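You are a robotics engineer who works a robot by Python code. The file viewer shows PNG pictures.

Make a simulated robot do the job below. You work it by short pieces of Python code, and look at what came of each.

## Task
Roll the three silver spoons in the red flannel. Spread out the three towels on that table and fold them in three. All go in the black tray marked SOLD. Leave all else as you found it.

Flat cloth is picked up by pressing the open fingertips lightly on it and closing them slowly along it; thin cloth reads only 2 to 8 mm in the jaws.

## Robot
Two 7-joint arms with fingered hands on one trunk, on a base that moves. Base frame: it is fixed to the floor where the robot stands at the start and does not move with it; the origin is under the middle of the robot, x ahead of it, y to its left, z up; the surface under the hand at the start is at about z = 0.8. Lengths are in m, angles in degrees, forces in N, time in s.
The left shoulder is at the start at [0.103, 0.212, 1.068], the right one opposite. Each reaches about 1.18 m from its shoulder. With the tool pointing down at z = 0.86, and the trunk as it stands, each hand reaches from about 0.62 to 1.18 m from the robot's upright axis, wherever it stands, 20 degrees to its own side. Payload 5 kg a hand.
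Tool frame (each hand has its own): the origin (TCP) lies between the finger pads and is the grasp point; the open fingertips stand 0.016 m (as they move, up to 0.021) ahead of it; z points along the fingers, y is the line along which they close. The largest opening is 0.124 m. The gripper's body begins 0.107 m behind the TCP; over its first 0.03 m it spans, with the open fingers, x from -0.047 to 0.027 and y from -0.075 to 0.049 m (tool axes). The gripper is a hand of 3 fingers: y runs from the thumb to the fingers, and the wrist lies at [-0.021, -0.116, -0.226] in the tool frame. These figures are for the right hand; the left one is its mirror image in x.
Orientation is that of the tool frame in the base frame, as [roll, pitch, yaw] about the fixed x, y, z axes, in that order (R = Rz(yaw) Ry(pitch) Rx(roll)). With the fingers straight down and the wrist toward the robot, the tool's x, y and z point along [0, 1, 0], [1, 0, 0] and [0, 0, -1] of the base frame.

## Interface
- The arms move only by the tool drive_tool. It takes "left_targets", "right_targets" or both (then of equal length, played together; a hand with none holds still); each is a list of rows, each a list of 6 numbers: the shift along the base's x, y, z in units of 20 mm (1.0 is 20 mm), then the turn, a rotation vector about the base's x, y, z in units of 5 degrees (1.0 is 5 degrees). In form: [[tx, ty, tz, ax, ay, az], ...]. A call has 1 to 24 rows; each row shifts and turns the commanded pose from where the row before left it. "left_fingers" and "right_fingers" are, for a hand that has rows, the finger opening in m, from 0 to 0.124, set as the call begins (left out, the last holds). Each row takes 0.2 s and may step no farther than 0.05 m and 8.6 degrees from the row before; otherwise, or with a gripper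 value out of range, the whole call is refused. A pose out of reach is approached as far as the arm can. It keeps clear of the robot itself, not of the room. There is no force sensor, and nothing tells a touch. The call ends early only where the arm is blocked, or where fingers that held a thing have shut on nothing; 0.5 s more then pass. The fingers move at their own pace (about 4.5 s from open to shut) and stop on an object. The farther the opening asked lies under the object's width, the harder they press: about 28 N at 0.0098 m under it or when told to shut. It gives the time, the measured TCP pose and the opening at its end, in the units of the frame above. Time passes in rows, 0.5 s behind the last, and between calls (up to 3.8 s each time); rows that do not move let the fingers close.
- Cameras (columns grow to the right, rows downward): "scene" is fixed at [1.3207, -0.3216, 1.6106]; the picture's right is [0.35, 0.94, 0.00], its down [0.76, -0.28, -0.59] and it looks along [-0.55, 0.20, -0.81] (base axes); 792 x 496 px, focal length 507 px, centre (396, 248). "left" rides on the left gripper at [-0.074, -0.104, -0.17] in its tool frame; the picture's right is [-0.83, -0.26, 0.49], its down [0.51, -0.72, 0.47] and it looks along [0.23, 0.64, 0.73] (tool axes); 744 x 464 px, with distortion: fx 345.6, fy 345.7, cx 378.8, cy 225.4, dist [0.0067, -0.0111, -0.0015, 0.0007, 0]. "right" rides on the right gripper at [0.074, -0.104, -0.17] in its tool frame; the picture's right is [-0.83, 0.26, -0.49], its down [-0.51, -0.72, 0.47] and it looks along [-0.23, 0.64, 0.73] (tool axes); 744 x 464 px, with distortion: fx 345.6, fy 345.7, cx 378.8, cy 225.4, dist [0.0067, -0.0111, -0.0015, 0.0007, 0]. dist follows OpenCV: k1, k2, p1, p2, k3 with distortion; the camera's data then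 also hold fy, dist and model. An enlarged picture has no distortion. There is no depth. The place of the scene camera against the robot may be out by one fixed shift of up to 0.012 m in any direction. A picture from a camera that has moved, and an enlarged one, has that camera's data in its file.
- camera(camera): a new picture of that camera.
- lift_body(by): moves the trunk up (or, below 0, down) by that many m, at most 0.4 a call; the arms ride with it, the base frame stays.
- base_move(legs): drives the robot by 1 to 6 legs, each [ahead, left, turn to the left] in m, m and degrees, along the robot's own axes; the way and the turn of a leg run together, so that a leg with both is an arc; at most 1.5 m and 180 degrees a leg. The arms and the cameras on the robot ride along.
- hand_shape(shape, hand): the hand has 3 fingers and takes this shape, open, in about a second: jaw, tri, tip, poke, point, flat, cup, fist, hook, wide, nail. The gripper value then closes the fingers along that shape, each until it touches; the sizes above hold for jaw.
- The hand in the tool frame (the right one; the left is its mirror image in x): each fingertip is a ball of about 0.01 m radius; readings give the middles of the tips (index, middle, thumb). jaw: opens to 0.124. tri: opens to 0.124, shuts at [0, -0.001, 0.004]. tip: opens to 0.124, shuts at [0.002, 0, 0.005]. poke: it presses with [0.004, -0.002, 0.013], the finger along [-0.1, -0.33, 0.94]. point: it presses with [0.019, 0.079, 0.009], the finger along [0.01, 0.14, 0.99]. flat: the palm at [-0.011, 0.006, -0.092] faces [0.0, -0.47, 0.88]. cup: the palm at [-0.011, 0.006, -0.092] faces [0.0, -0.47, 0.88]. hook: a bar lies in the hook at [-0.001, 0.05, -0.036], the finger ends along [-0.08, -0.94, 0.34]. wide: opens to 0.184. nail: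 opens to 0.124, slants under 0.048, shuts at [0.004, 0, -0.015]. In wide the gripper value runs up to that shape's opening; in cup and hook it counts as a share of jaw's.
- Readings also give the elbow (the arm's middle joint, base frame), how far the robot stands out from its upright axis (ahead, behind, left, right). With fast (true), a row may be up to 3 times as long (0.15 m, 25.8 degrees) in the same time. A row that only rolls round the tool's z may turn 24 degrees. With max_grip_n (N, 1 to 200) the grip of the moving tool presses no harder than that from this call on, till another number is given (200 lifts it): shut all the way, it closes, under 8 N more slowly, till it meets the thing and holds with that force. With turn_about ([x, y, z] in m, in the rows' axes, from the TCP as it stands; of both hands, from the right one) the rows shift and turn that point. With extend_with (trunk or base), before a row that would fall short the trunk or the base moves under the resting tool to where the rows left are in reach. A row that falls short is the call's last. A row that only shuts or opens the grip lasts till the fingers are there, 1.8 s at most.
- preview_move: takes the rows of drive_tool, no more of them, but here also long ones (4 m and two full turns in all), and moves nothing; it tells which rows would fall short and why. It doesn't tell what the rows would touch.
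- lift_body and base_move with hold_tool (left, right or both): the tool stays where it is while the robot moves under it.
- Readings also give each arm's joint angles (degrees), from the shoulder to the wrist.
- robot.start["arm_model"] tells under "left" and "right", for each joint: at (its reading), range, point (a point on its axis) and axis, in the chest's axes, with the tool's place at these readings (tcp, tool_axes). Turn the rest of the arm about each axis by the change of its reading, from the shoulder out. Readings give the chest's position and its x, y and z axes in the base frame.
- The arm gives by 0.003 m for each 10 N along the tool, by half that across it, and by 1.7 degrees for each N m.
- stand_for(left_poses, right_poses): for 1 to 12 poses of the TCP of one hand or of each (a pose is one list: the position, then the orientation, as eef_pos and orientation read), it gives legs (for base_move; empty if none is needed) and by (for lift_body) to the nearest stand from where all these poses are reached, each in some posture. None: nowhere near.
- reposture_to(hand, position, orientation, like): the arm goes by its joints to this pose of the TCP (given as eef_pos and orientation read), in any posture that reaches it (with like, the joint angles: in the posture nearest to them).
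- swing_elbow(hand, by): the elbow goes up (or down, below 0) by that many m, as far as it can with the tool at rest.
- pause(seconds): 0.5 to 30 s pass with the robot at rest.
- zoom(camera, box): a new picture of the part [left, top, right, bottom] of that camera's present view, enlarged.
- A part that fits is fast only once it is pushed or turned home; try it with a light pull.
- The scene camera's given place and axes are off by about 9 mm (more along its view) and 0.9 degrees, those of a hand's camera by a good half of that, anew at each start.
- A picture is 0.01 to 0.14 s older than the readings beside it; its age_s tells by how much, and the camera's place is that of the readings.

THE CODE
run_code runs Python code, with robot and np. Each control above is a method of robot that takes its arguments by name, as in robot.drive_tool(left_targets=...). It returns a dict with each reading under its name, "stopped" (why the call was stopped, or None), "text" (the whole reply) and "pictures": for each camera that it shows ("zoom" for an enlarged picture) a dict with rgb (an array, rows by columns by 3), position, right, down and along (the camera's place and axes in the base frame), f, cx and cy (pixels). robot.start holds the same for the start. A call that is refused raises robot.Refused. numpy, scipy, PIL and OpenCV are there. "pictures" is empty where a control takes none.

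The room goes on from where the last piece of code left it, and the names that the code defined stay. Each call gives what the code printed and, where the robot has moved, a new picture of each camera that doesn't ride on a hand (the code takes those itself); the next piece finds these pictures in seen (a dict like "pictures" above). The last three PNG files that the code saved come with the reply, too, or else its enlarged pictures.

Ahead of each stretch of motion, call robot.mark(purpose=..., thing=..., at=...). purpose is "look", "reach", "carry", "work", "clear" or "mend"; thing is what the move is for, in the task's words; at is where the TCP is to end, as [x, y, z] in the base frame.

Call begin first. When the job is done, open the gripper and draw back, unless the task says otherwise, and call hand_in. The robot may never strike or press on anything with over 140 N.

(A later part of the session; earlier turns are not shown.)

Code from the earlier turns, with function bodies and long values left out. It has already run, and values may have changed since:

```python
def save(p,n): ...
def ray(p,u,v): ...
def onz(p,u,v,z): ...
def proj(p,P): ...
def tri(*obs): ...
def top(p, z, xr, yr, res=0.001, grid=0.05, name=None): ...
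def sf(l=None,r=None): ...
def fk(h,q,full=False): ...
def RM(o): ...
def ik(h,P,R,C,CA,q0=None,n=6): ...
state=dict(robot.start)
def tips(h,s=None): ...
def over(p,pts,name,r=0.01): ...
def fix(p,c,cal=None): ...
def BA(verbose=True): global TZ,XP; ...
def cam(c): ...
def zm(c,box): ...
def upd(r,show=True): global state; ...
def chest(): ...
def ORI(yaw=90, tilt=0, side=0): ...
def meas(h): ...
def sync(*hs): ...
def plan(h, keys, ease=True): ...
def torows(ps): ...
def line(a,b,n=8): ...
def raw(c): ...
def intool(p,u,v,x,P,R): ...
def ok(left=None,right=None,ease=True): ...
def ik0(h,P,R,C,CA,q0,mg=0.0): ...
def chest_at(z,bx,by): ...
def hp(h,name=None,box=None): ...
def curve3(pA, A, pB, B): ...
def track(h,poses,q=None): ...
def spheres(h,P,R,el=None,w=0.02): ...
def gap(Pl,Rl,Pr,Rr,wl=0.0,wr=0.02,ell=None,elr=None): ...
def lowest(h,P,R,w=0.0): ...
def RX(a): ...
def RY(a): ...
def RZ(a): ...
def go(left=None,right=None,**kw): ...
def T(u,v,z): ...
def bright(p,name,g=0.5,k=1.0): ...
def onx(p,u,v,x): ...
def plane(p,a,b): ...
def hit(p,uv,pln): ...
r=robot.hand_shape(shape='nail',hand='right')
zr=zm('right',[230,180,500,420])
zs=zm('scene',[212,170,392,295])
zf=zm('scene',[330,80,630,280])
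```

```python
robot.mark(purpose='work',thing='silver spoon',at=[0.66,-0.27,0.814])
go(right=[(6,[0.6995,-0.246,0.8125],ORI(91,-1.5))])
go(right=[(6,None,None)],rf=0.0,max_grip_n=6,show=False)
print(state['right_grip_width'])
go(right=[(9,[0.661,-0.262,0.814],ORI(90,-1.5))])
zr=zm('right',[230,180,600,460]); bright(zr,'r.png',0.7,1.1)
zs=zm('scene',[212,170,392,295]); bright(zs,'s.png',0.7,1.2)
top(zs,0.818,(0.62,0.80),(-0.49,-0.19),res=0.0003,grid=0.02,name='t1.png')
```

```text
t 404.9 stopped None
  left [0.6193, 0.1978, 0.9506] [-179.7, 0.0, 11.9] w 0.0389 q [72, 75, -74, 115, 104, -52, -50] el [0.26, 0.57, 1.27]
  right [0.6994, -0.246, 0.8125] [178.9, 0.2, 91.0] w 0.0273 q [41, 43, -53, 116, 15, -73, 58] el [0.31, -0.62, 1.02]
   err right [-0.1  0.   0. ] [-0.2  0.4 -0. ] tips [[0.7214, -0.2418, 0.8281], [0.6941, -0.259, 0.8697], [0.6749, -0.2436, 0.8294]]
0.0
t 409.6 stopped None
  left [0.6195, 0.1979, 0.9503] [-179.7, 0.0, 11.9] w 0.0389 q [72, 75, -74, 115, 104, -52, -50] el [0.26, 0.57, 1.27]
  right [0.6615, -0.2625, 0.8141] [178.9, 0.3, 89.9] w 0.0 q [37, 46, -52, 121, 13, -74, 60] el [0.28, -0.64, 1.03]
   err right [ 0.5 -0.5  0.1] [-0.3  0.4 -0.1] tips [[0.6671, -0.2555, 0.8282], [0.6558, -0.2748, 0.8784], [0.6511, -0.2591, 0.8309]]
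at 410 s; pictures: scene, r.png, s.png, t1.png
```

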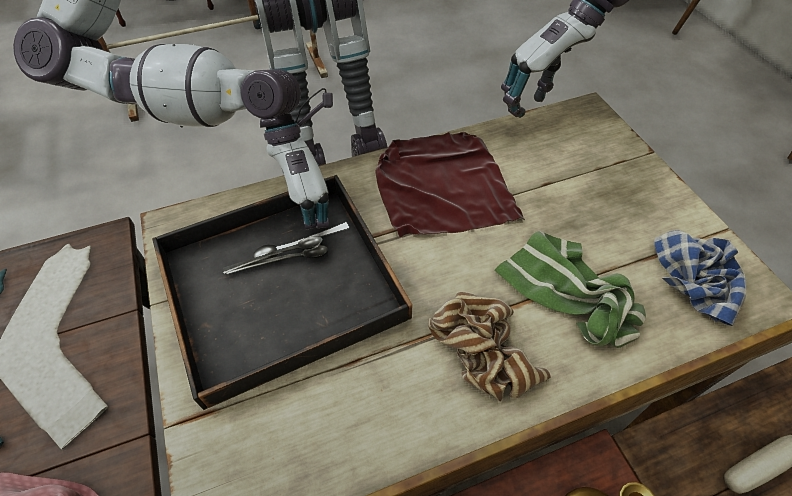

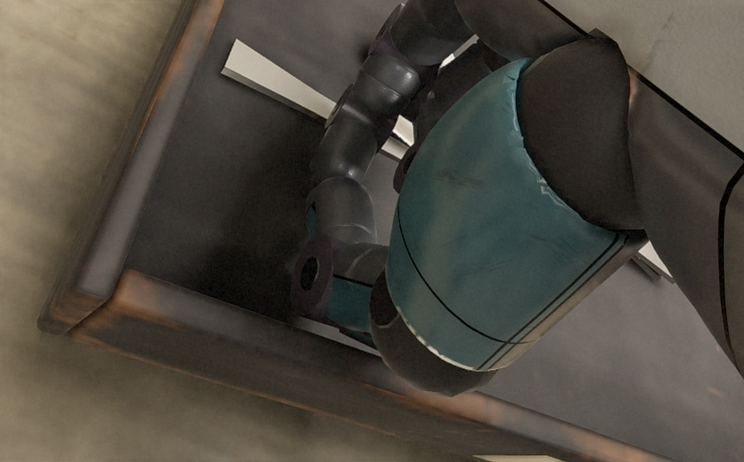

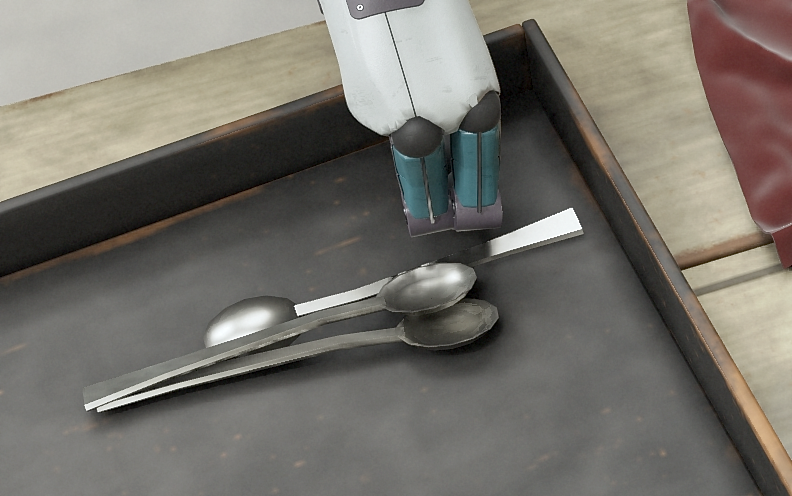

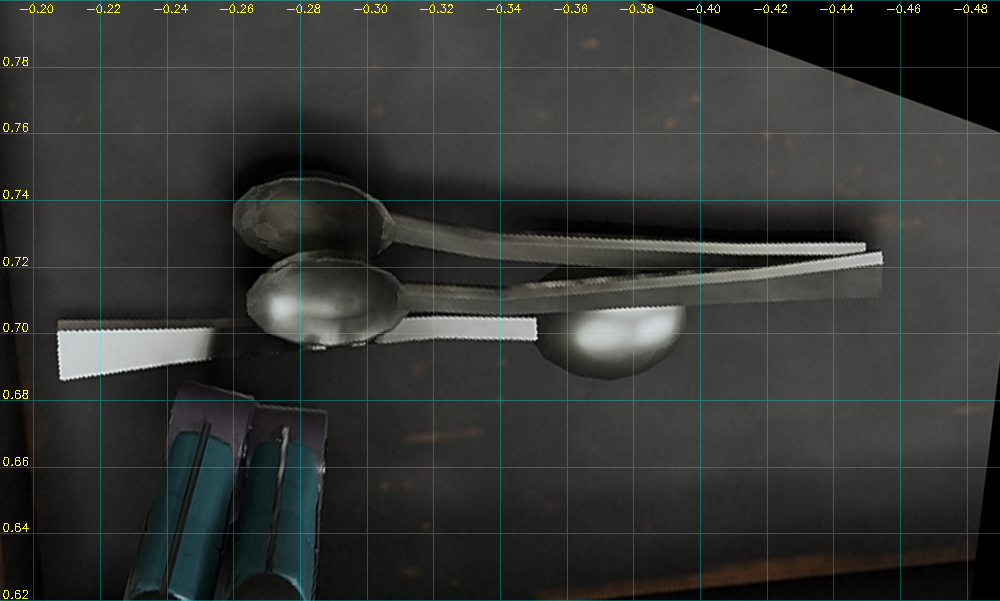

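```python
robot.mark(purpose='reach',thing='silver spoons',at=[0.72,-0.34,0.85])
go(right=[(3,[0.675,-0.27,0.845],None),(9,[0.72,-0.352,0.862],ORI(88))],rf=0.038)
zr=zm('right',[200,150,480,400]); bright(zr,'r.png',0.7,1.1)
zs=zm('scene',[212,190,362,290]); bright(zs,'s.png',0.7,1.2)
```

```text
t 411.7 stopped None
  left [0.6194, 0.1978, 0.9505] [-179.7, 0.0, 11.9] w 0.0389 q [72, 75, -74, 115, 104, -52, -50] el [0.26, 0.57, 1.27]
  right [0.7205, -0.3519, 0.8626] [179.8, -0.1, 87.9] w 0.0378 q [42, 53, -46, 116, 26, -70, 55] el [0.29, -0.68, 1.08]
   err right [0.5 0.1 0.6] [ 0.1 -0.2 -0.1] tips [[0.7508, -0.3484, 0.8772], [0.7152, -0.3648, 0.9204], [0.6909, -0.3473, 0.8787]]
at 412 s; pictures: scene, r.png, s.png
```

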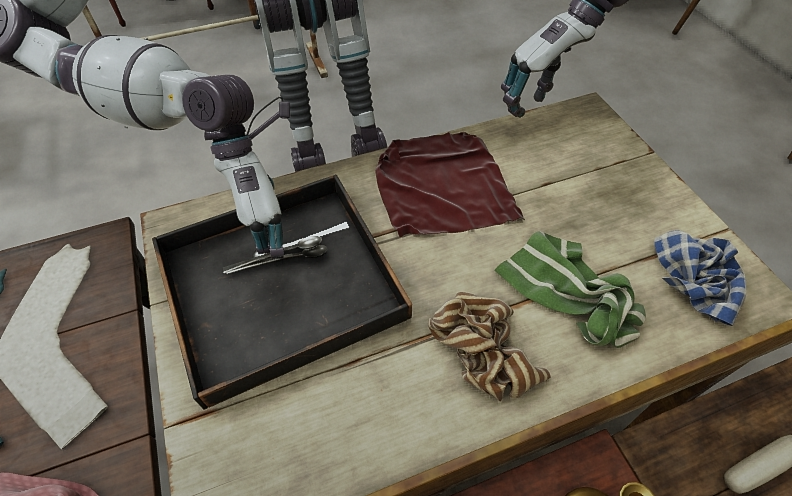

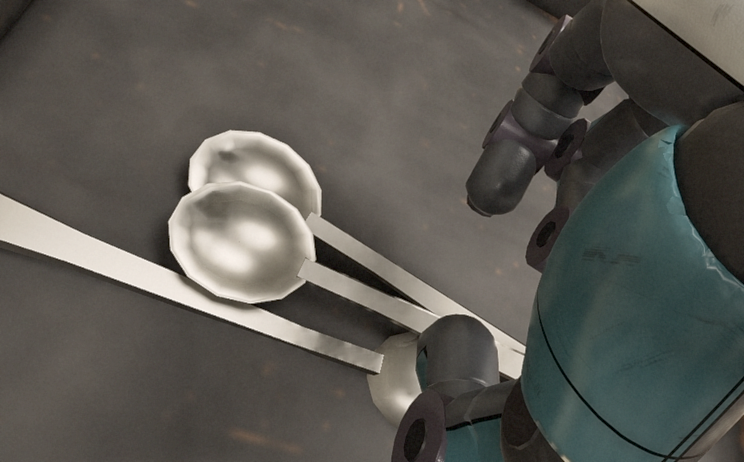

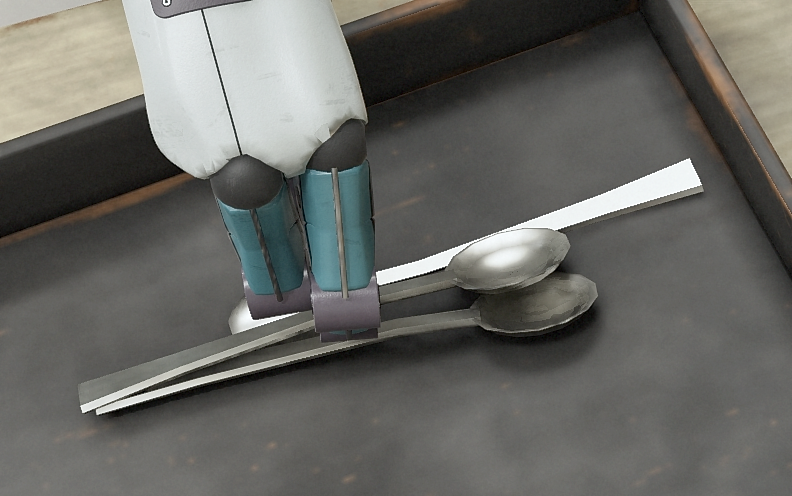

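```python
def onl(pA,uv,pB,a,b):
    return np.round(hit(pA,uv,plane(pB,a,b)),4)
print('A neck',tri((zr,302,268),(zs,452,273)))
print('C neck',tri((zr,311,222),(zs,478,313)))
print('A mid',[onl(zr,uv,zs,(452,273),(381,287)) for uv in [(350,289),(400,311),(425,322)]])
print('C mid',[onl(zr,uv,zs,(478,313),(381,324)) for uv in [(350,246),(400,279),(430,299)]])
print('B',[onl(zr,uv,zs,(378,278),(447,258)) for uv in [(280,327),(330,345),(378,360)]])
print('A tip',tri((zr,168,228),(zs,569,240)),'C tip',tri((zr,189,170),(zs,597,289)))
```

```text
A neck (array([ 0.7163, -0.3102,  0.8282]), [0.0002, 0.0002])
C neck (array([ 0.7352, -0.3062,  0.8247]), [0.0008, 0.0008])
A mid [array([ 0.7161, -0.3277,  0.8304]), array([ 0.7159, -0.3466,  0.8326]), array([ 0.7157, -0.3562,  0.8337])]
C mid [array([ 0.7328, -0.3232,  0.8263]), array([ 0.7292, -0.3447,  0.8278]), array([ 0.727 , -0.3579,  0.8286])]
B [array([ 0.6995, -0.3132,  0.8165]), array([ 0.7005, -0.3314,  0.8177]), array([ 0.7021, -0.349 ,  0.8194])]
A tip (array([ 0.7116, -0.2651,  0.8221]), [0.0011, 0.0011]) C tip (array([ 0.7353, -0.2608,  0.8183]), [0.0012, 0.0012])
at 412 s; pictures: none, as the robot has not moved
```

```python
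robot.mark(purpose='reach',thing='silver spoons',at=[0.724,-0.3415,0.818])
go(right=[(6,[0.7245,-0.3415,0.8178],ORI(87,-1.5))],show=False)
go(right=[(10,None,None)],rf=0.0,max_grip_n=6)
zr=zm('right',[220,170,480,400]); bright(zr,'r.png',0.7,1.1)
zs=zm('scene',[212,190,362,290]); bright(zs,'s.png',0.7,1.2)
```

```text
t 418.5 stopped None
  left [0.6193, 0.1978, 0.9505] [-179.7, 0.0, 11.9] w 0.0389 q [72, 75, -74, 115, 104, -52, -50] el [0.26, 0.57, 1.27]
  right [0.7247, -0.3418, 0.818] [178.6, 0.1, 86.9] w 0.0051 q [40, 50, -48, 113, 20, -67, 57] el [0.28, -0.66, 1.06]
   err right [ 0.2 -0.3  0.2] [-0.1  0.1 -0.1] tips [[0.7411, -0.3374, 0.8324], [0.7195, -0.3541, 0.8887], [0.7167, -0.3383, 0.8353]]
at 419 s; pictures: scene, r.png, s.png
```

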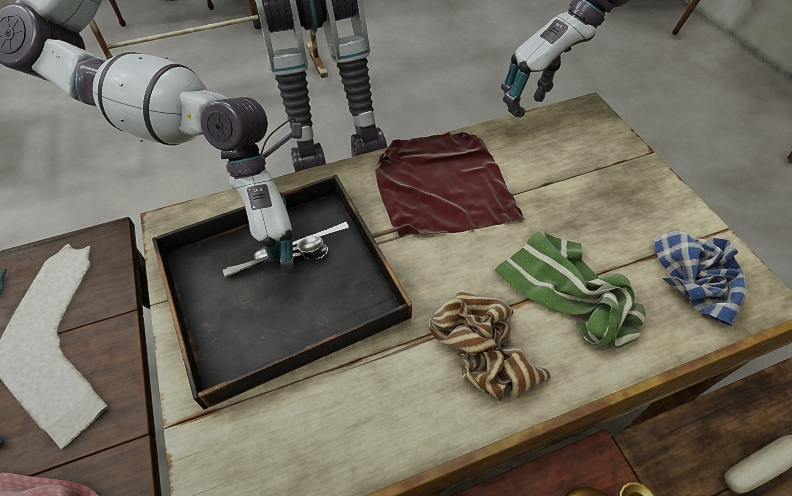

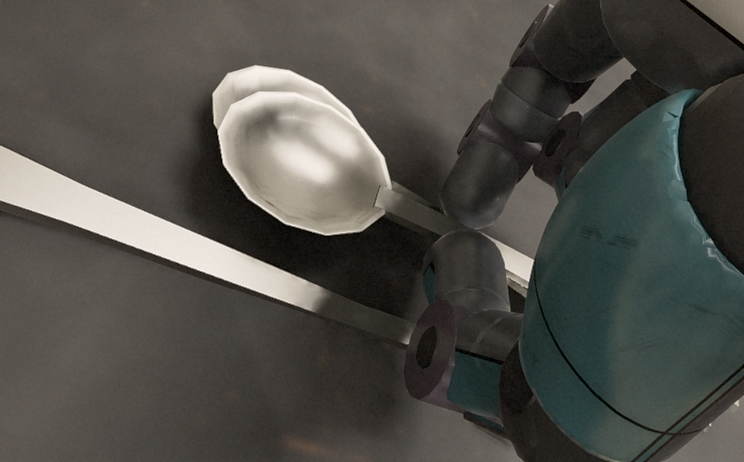

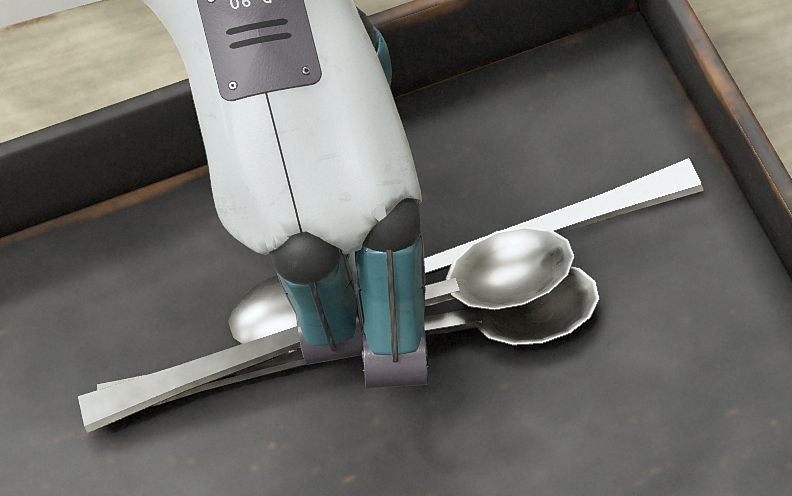

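```python
robot.mark(purpose='carry',thing='silver spoons',at=[0.7245,-0.3415,0.838])
go(right=[(5,[0.7245,-0.3415,0.838],None)])
zr=zm('right',[220,170,480,400]); bright(zr,'r.png',0.7,1.1)
zs=zm('scene',[212,190,362,290]); bright(zs,'s.png',0.7,1.2)
```

```text
t 419.8 stopped None
  left [0.6193, 0.1979, 0.9504] [-179.7, 0.0, 11.9] w 0.0389 q [72, 75, -74, 115, 104, -52, -50] el [0.26, 0.57, 1.27]
  right [0.7247, -0.3413, 0.8374] [178.6, 0.1, 86.9] w 0.0046 q [41, 51, -48, 115, 21, -69, 57] el [0.29, -0.67, 1.07]
   err right [ 0.2  0.2 -0.6] [-0.1  0.1 -0.1] tips [[0.7396, -0.3368, 0.8532], [0.7195, -0.3536, 0.9081], [0.7167, -0.3378, 0.8547]]
at 420 s; pictures: scene, r.png, s.png
```

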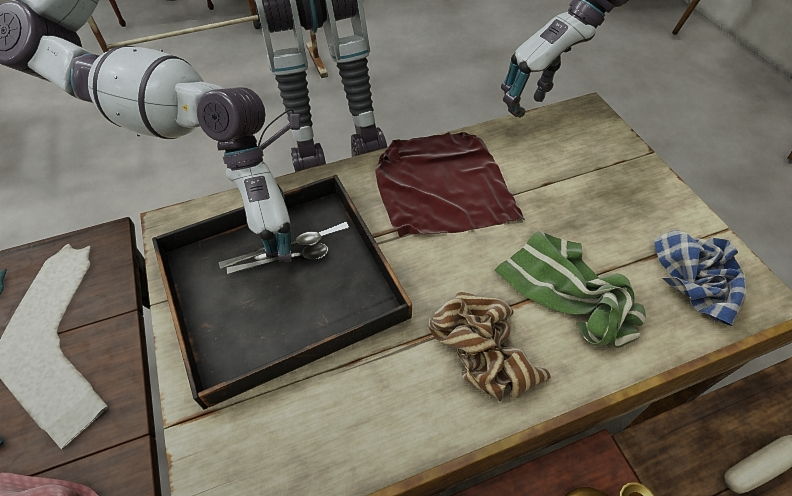

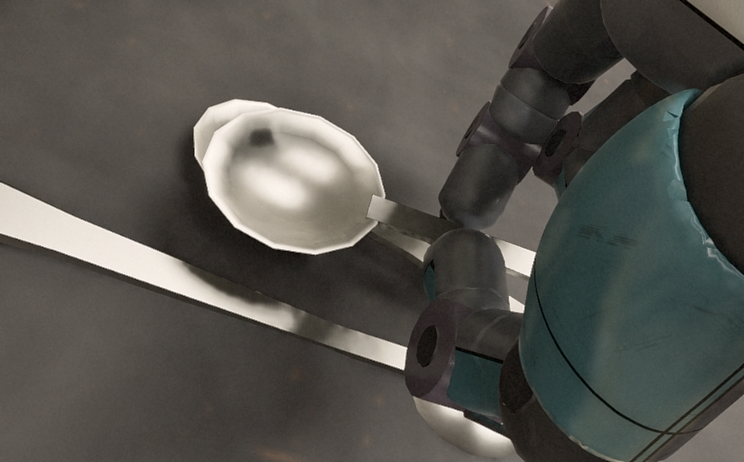

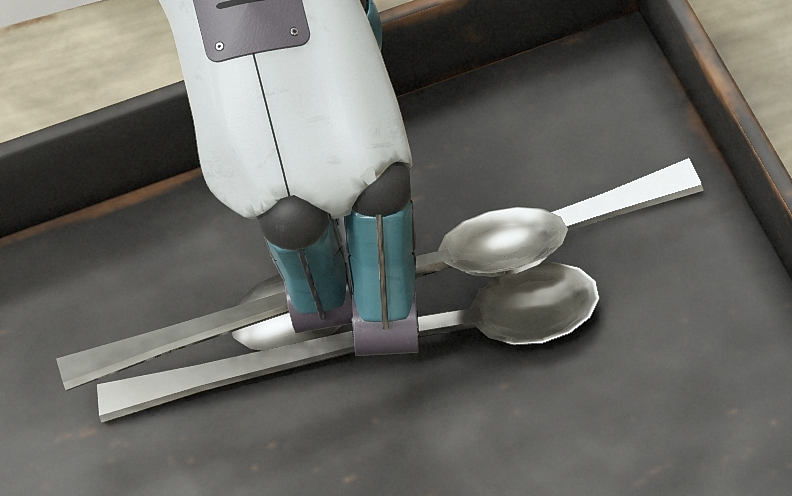

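```python
bowl=tri((zr,295,182),(zs,503,241))[0]; neck=tri((zr,372,207),(zs,444,257))[0]; print(bowl,neck)
endp=onz(zs,61,373,neck[2]-0.004); print(np.round(endp,4))
d=bowl-np.array(endp); ang=np.degrees(np.arctan2(d[0],d[1])); print('axis angle',ang)
P0,R0=meas('right'); print('bowl in tool',np.round(R0.T@(bowl-P0),4),'end',np.round(R0.T@(np.array(endp)-P0),4))
yawA=87-(8-ang); print(yawA)
robot.mark(purpose='carry',thing='silver spoon',at=[0.678,0.026,0.81])
go(right=[(4,[0.722,-0.32,0.882],None),(16,[0.682,0.0,0.872],ORI(yawA,-1.5)),(20,[0.678,0.026,0.835],None)],left=[(10,[0.66,0.27,0.95],ORI(8)),(20,None,None)])
zr=cam('right'); bright(zr,'r.png',0.7,1.1)
zl=cam('left'); bright(zl,'l.png',0.7,1.1)
zs=zm('scene',[330,100,560,260]); bright(zs,'s.png',0.7,1.2)
```

```text
[ 0.7215 -0.2892  0.8453] [ 0.7235 -0.3112  0.8479]
[ 0.7237 -0.4547  0.8439]
axis angle -0.7570101452695782
bowl in tool [ 0.0518 -0.0058 -0.0081] end [-0.1133  0.0053 -0.0062]
78.24298985473042
t 424.2 stopped None
  left [0.6599, 0.2675, 0.9505] [179.9, -0.1, 8.1] w 0.0389 q [71, 74, -71, 103, 112, -60, -65] el [0.27, 0.56, 1.27]
  right [0.6785, 0.0261, 0.8347] [178.7, 0.3, 78.4] w 0.0035 q [48, 11, -65, 104, -2, -99, 74] el [0.4, -0.37, 0.96]
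   err left [-0.1 -2.5  0.5] [-0.1 -0.1  0.1] tips [[0.6565, 0.237, 0.9461], [0.68, 0.2401, 0.9454], [0.6555, 0.298, 0.9475]]
   err right [ 0.5  0.1 -0.3] [-0.3  0.3  0.2] tips [[0.6943, 0.028, 0.8493], [0.6717, 0.0149, 0.9055], [0.6711, 0.0308, 0.852]]
at 424 s; pictures: scene, r.png, l.png, s.png
```

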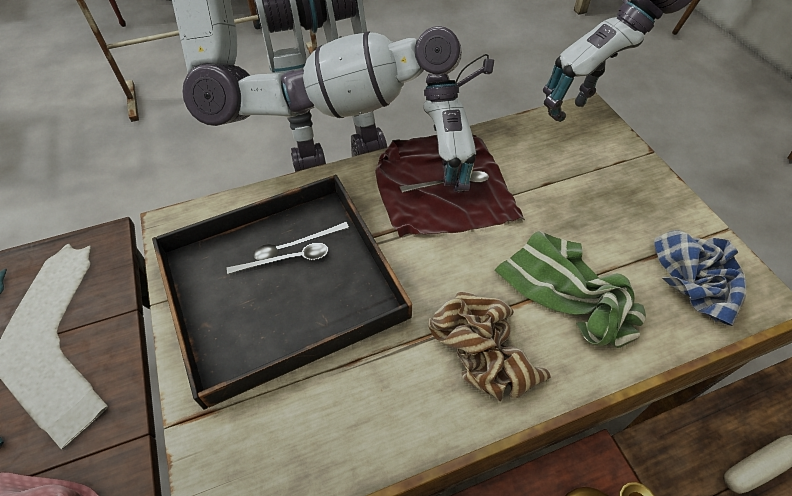

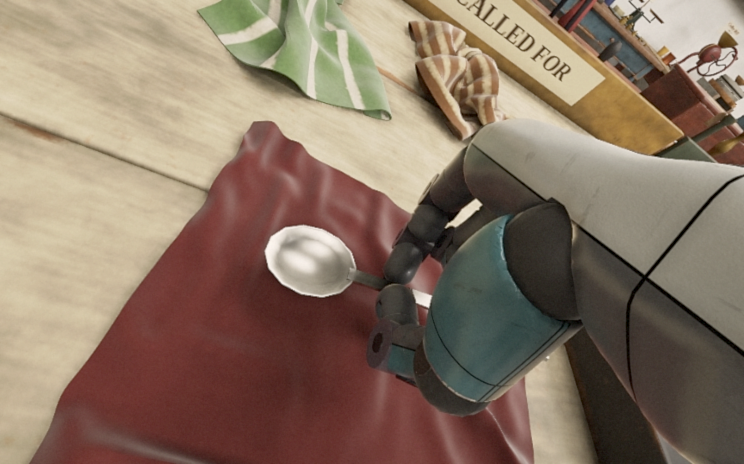

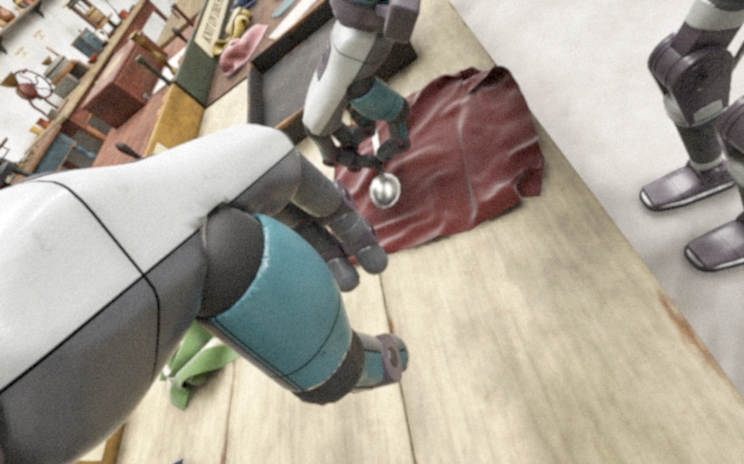

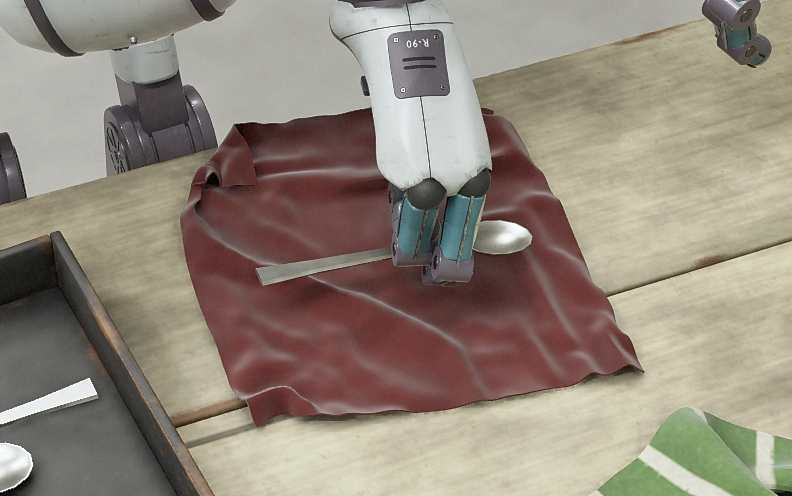

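```python
go(right=[(5,[0.678,0.026,0.8078],None)],show=False)
robot.mark(purpose='reach',thing='silver spoon',at=[0.728,-0.336,0.8125])
go(right=[(5,None,None),(9,[0.68,0.015,0.868],None),(20,[0.724,-0.31,0.882],ORI(85,-1.5)),(24,[0.728,-0.337,0.845],None)],rf=0.02)
zr=zm('right',[220,170,480,400]); bright(zr,'r.png',0.7,1.1)
zs=zm('scene',[212,190,362,290]); bright(zs,'s.png',0.7,1.2)
zf=zm('scene',[370,120,540,240]); top(zf,0.81,(0.60,0.82),(-0.15,0.17),res=0.0004,grid=0.02,name='t1.png')
```

```text
t 432.0 stopped None
  left [0.6598, 0.2676, 0.9506] [179.9, -0.1, 8.1] w 0.0389 q [72, 74, -71, 104, 112, -60, -65] el [0.27, 0.56, 1.27]
  right [0.7279, -0.3378, 0.8449] [178.7, 0.1, 84.7] w 0.0209 q [41, 50, -47, 115, 21, -72, 58] el [0.29, -0.66, 1.06]
   err right [-0.1 -0.8 -0.1] [-0.1  0.2 -0.3] tips [[0.7495, -0.3349, 0.86], [0.7216, -0.3503, 0.9024], [0.7069, -0.333, 0.8613]]
at 432 s; pictures: scene, r.png, s.png, t1.png
```

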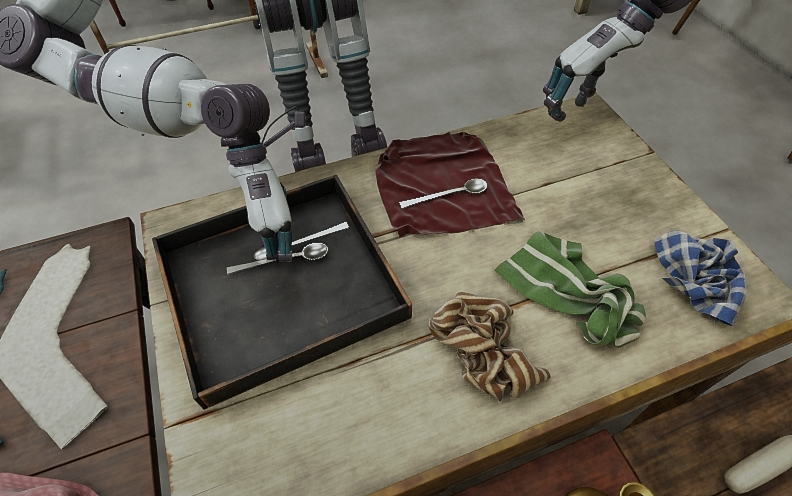

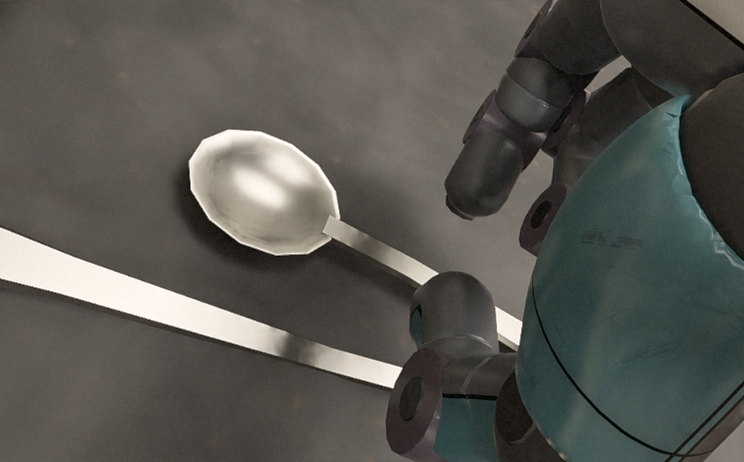

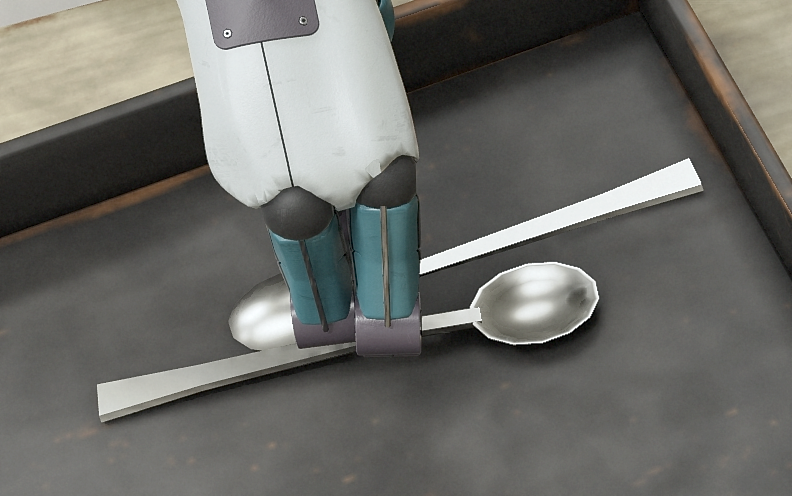

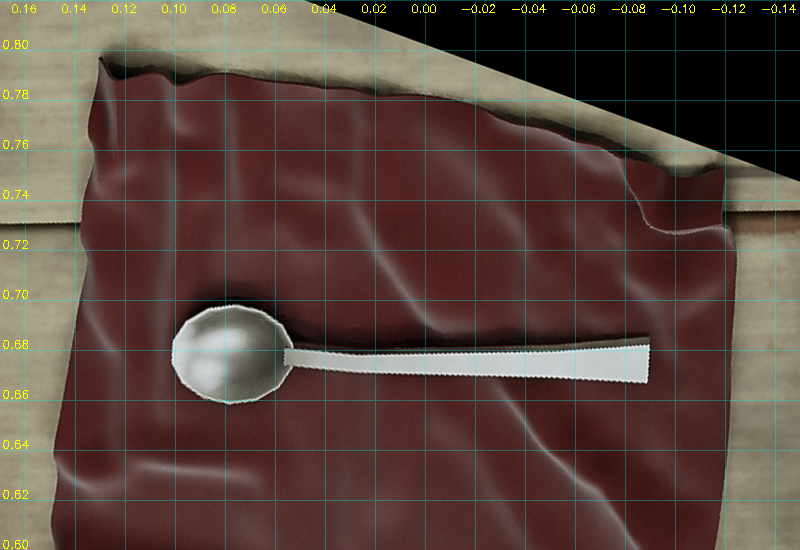

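```python
n=tri((zr,328,226),(zs,480,314))[0]; m=onl(zr,(420,273),zs,(480,314),(422,322)); e=onz(zs,99,400,0.8165); print(n,m,np.round(e,4))
go(right=[(5,[m[0]+0.001,-0.338,0.8122],ORI(85,-1.5))],show=False)
go(right=[(6,None,None)],rf=0.0,max_grip_n=6,show=False)
print('w',state['right_grip_width'])
if state['right_grip_width']>0.002:
    robot.mark(purpose='carry',thing='silver spoon',at=[0.68,0.026,0.815])
    go(right=[(4,[m[0]+0.001,-0.337,0.838],None)])
zr=zm('right',[220,170,480,400]); bright(zr,'r.png',0.7,1.1)
zs=zm('scene',[212,190,362,290]); bright(zs,'s.png',0.7,1.2)
```

```text
[ 0.735  -0.3052  0.8235] [ 0.7314 -0.338   0.8265] [ 0.7195 -0.4479  0.8165]
w 0.0004
at 436 s; pictures: scene, r.png, s.png
```

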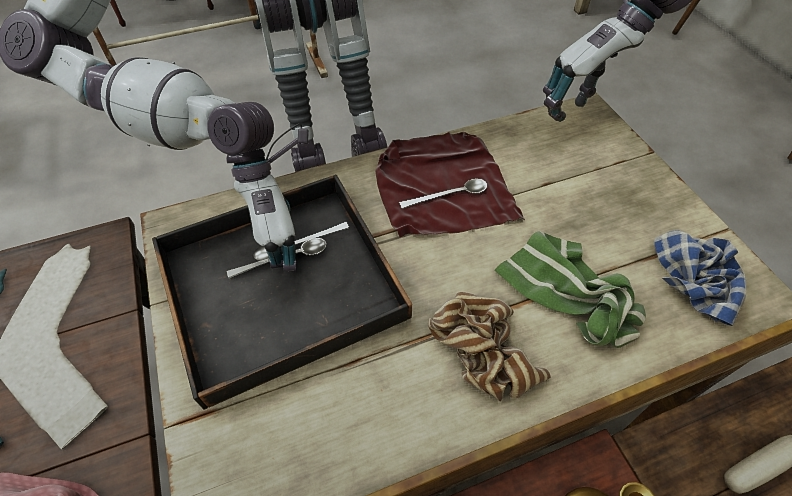

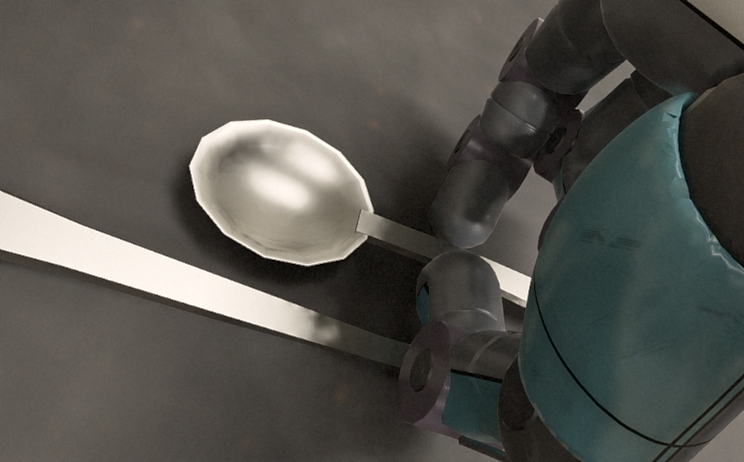

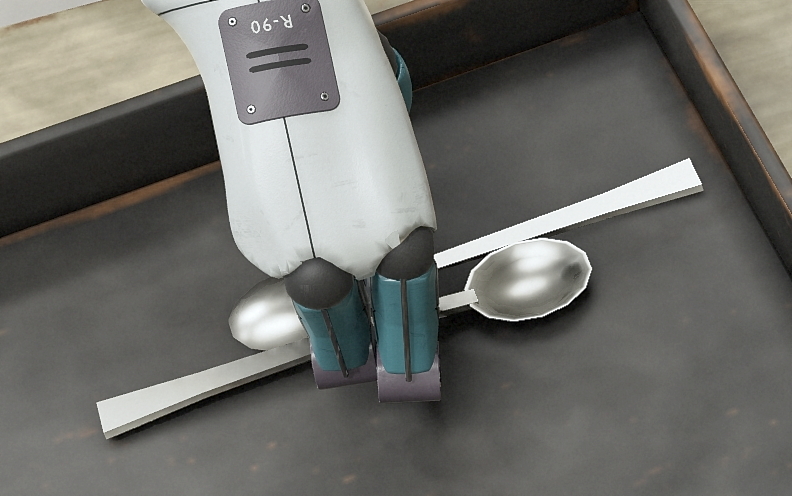

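```python
robot.mark(purpose='carry',thing='silver spoon',at=[0.68,0.026,0.815])
go(right=[(4,[0.7324,-0.337,0.836],None)])
zr=zm('right',[220,170,480,400]); bright(zr,'r.png',0.7,1.1)
zs=zm('scene',[212,190,362,290]); bright(zs,'s.png',0.7,1.2)
```

```text
t 437.1 stopped None
  left [0.6598, 0.2676, 0.95] [179.9, 0.0, 8.2] w 0.0389 q [71, 74, -71, 103, 112, -60, -66] el [0.27, 0.56, 1.27]
  right [0.7325, -0.3375, 0.835] [178.7, 0.1, 84.7] w 0.0 q [41, 49, -48, 114, 20, -71, 58] el [0.29, -0.66, 1.06]
   err right [ 0.1 -0.5 -1. ] [-0.1  0.2 -0.3] tips [[0.7411, -0.3323, 0.8494], [0.7271, -0.3499, 0.9046], [0.7179, -0.3332, 0.851]]
at 437 s; pictures: scene, r.png, s.png
```

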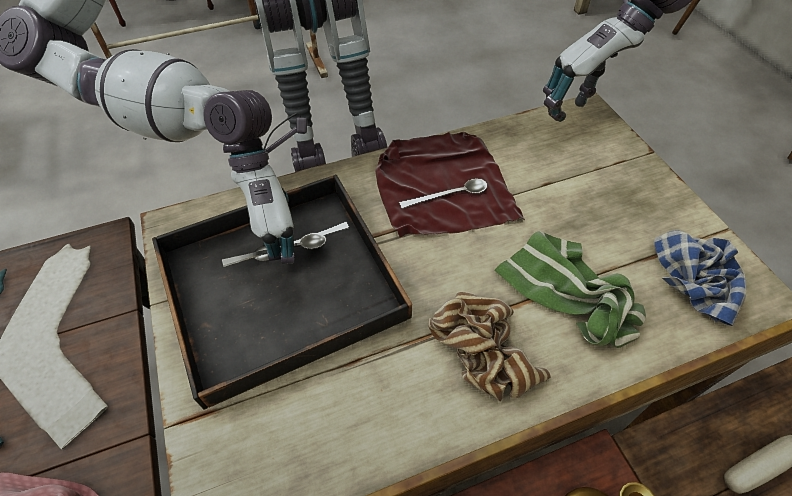

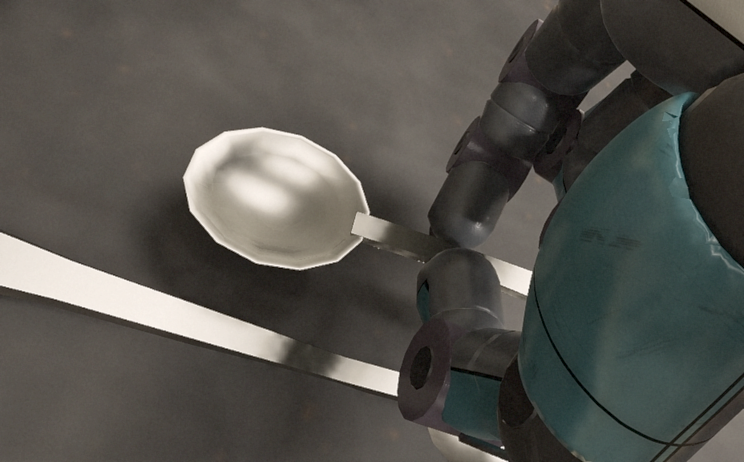

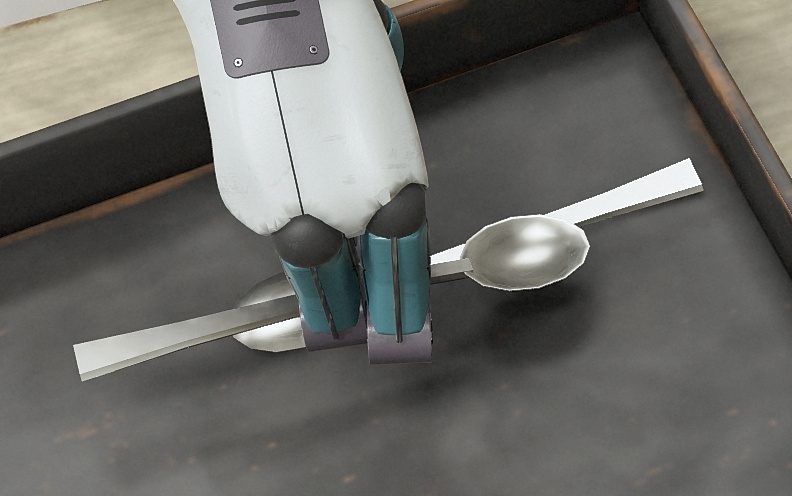

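```python
go(right=[(4,[0.728,-0.315,0.882],None),(16,[0.683,0.0,0.875],ORI(86,-1.5)),(20,[0.68,0.022,0.84],None)])
zr=zm('right',[220,170,480,400]); bright(zr,'r.png',0.7,1.1)
zs=zm('scene',[380,140,510,230]); bright(zs,'s.png',0.7,1.2)
zl=zm('left',[320,90,480,250]); bright(zl,'l.png',0.7,1.1)
```

```text
t 441.5 stopped None
  left [0.6599, 0.2675, 0.9505] [179.9, -0.1, 8.1] w 0.0389 q [71, 74, -71, 103, 112, -60, -66] el [0.27, 0.56, 1.27]
  right [0.6801, 0.0218, 0.8397] [178.7, 0.0, 85.7] w 0.0 q [49, 14, -65, 106, 1, -95, 69] el [0.4, -0.39, 0.96]
   err right [ 0.1 -0.2 -0.3] [ 0.   0.2 -0.3] tips [[0.6886, 0.0271, 0.8541], [0.675, 0.0092, 0.9093], [0.6654, 0.0258, 0.8557]]
at 441 s; pictures: scene, r.png, s.png, l.png
```

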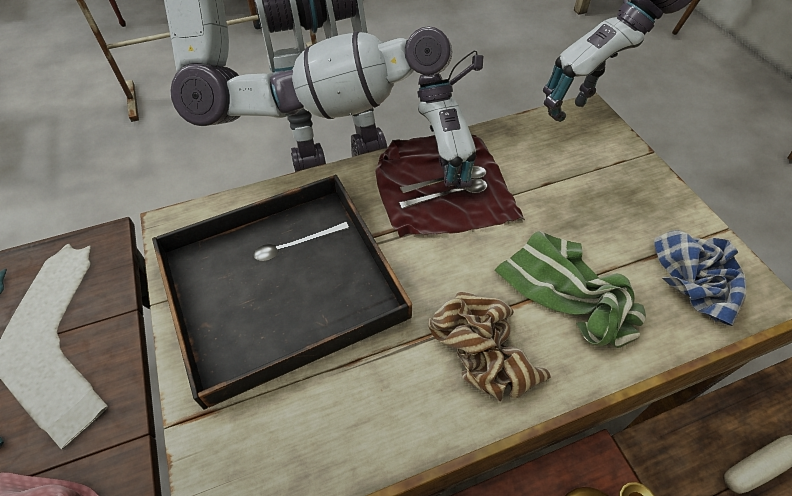

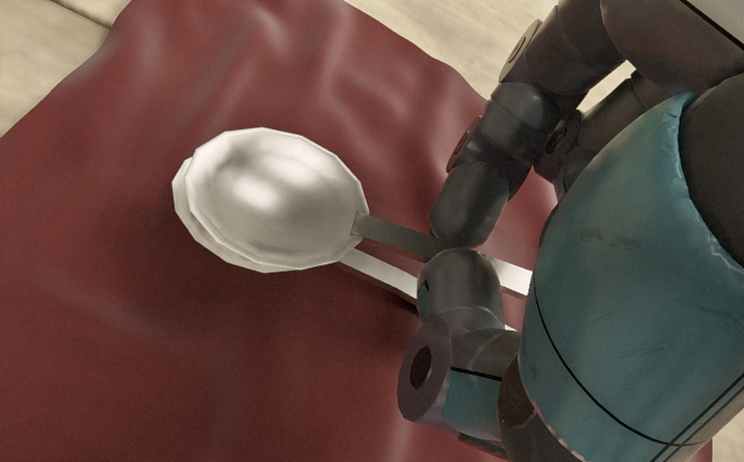

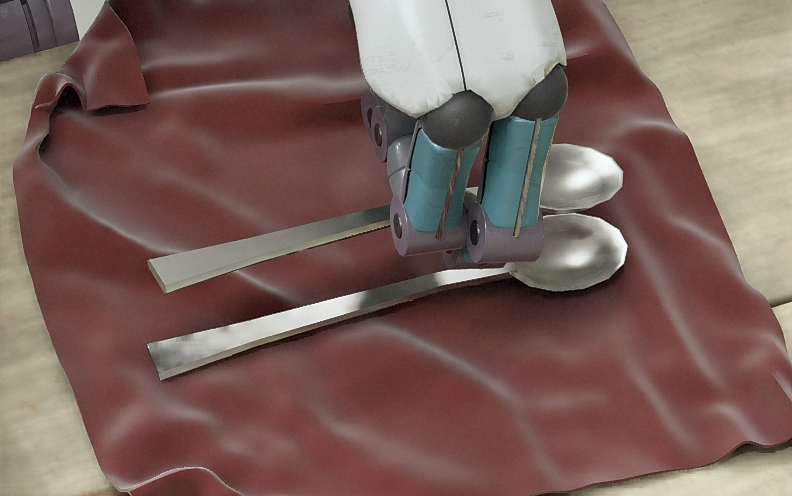

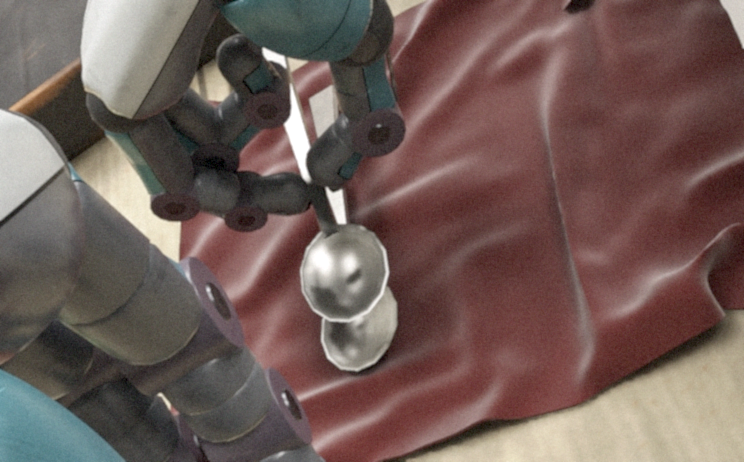

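```python
ub=tri((zr,277,199),(zs,580,177),(zl,345,273)); lb=tri((zs,570,252),(zl,359,328)); print(ub,lb)
le=np.array(onz(zs,153,358,0.810)); print('lower end',np.round(le,4))
ub=ub[0]; lb=lb[0]
# upper end: on its ray, 0.166 from its bowl
best=min(((abs(np.linalg.norm(np.array(onz(zs,157,272,z))-ub)-np.linalg.norm(le-lb)),z) for z in np.arange(0.83,0.87,0.001)))
for z in (0.840,0.845,0.85,0.855): 
    ue=np.array(onz(zs,157,272,z)); print(z,np.round(ue,4),np.linalg.norm(ue-ub),np.linalg.norm(le-lb))
print(tri((zs,157,272),(zl,272,52)))
```

```text
(array([0.6726, 0.0782, 0.8456]), [0.0017, 0.0034, 0.002]) (array([0.6819, 0.0774, 0.8131]), [0.0001, 0.0001])
lower end [ 0.6747 -0.0888  0.81  ]
0.84 [ 0.6606 -0.0821  0.84  ] 0.16081007195458907 0.1663928568408838
0.845 [ 0.6649 -0.0836  0.845 ] 0.16202387899011367 0.1663928568408838
0.85 [ 0.6692 -0.0852  0.85  ] 0.16351034237223255 0.1663928568408838
0.855 [ 0.6735 -0.0868  0.855 ] 0.16526210497596014 0.1663928568408838
(array([ 0.6779, -0.0844,  0.8529]), [0.0054, 0.0054])
at 441 s; pictures: none, as the robot has not moved
```

```python
go(right=[(6,[0.6848,0.0215,0.8148],ORI(83.7,-1.5))],show=False)
robot.mark(purpose='reach',thing='silver spoon',at=[0.70,-0.325,0.81])
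go(right=[(6,None,None),(10,[0.685,0.012,0.872],None),(20,[0.70,-0.295,0.882],ORI(92,-1.5)),(24,[0.701,-0.325,0.842],None)],rf=0.022)
zr=zm('right',[220,170,480,400]); bright(zr,'r.png',0.7,1.1)
zs=zm('scene',[212,190,362,290]); bright(zs,'s.png',0.7,1.2)
zf=zm('scene',[380,140,510,230]); bright(zf,'f.png',0.7,1.2)
```

```text
t 449.3 stopped None
  left [0.6599, 0.2675, 0.9504] [179.9, -0.1, 8.1] w 0.0389 q [71, 74, -71, 103, 112, -60, -66] el [0.27, 0.56, 1.27]
  right [0.7012, -0.325, 0.8418] [178.6, 0.0, 92.0] w 0.022 q [40, 52, -49, 118, 22, -67, 54] el [0.28, -0.67, 1.07]
   err right [ 0.2  0.  -0.2] [-0.   0.1  0. ] tips [[0.7226, -0.3193, 0.8558], [0.696, -0.3386, 0.8993], [0.6783, -0.3248, 0.8574]]
at 449 s; pictures: scene, r.png, s.png, f.png
```

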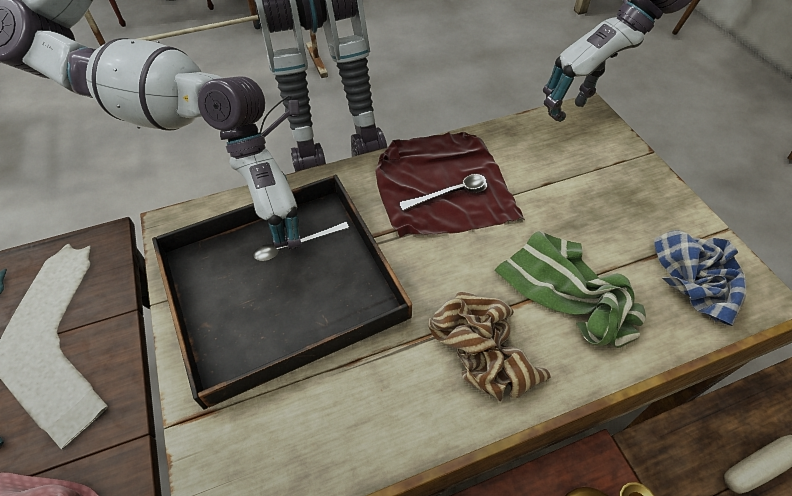

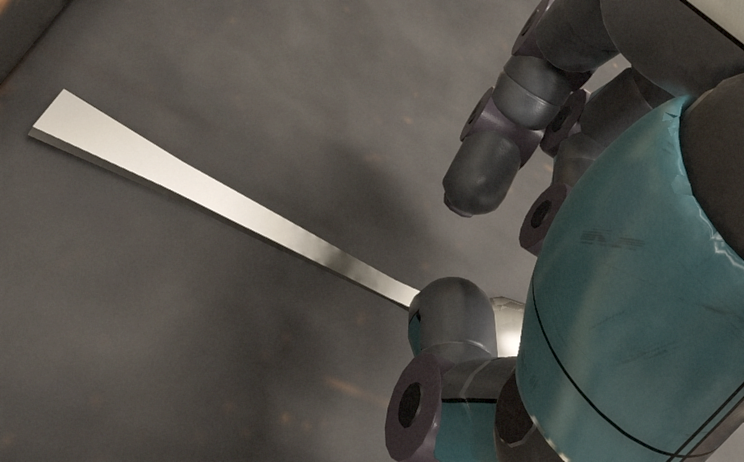

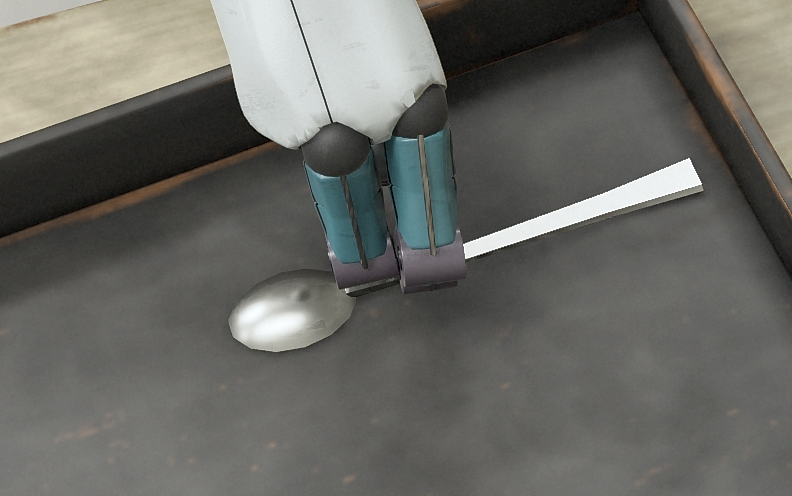

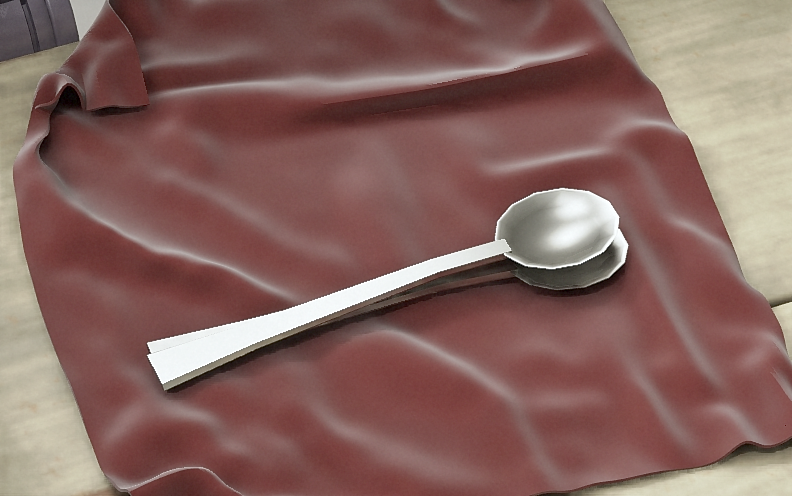

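```python
print(np.round(onz(zr,400,290,0.817),4),np.round(onz(zr,330,255,0.8165),4))
go(right=[(6,[0.7005,-0.3245,0.8072],ORI(92,-2))])
go(right=[(7,None,None)],rf=0.0,max_grip_n=5)
go(right=[(4,[0.7005,-0.3245,0.832],None)])
zr=zm('right',[220,170,480,400]); bright(zr,'r.png',0.7,1.1)
zs=zm('scene',[212,190,362,290]); bright(zs,'s.png',0.7,1.2)
```

```text
[ 0.6995 -0.3228  0.817 ] [ 0.6981 -0.2975  0.8165]
t 450.9 stopped None
  left [0.6598, 0.2676, 0.9504] [179.9, -0.1, 8.1] w 0.0389 q [72, 74, -71, 104, 112, -60, -65] el [0.27, 0.56, 1.27]
  right [0.7005, -0.3249, 0.8076] [178.1, 0.2, 92.0] w 0.0222 q [38, 52, -50, 115, 19, -64, 56] el [0.27, -0.67, 1.06]
   err right [ 0.  -0.4  0.4] [-0.2  0.1 -0. ] tips [[0.7218, -0.3191, 0.8218], [0.6948, -0.3383, 0.8651], [0.6775, -0.3247, 0.823]]
t 453.2 stopped None
  left [0.6598, 0.2676, 0.9504] [179.9, -0.1, 8.1] w 0.0389 q [72, 74, -71, 104, 112, -60, -65] el [0.27, 0.56, 1.27]
  right [0.7003, -0.325, 0.8076] [178.1, 0.2, 92.0] w 0.0011 q [38, 52, -50, 115, 19, -64, 56] el [0.27, -0.67, 1.06]
   err right [-0.2 -0.5  0.4] [-0.2  0.1 -0. ] tips [[0.7085, -0.3195, 0.8223], [0.6953, -0.3378, 0.877], [0.6845, -0.3228, 0.8231]]
t 454.5 stopped None
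  left [0.6598, 0.2676, 0.9504] [179.9, -0.1, 8.1] w 0.0389 q [72, 74, -71, 104, 112, -60, -65] el [0.27, 0.56, 1.27]
  right [0.7001, -0.3253, 0.8318] [178.1, 0.2, 92.0] w 0.0009 q [39, 52, -49, 118, 21, -66, 55] el [0.28, -0.67, 1.07]
   err right [-0.4 -0.8 -0.2] [-0.2  0.1 -0. ] tips [[0.7083, -0.3198, 0.8465], [0.6951, -0.3381, 0.9012], [0.6843, -0.3231, 0.8473]]
at 454 s; pictures: scene, r.png, s.png
```

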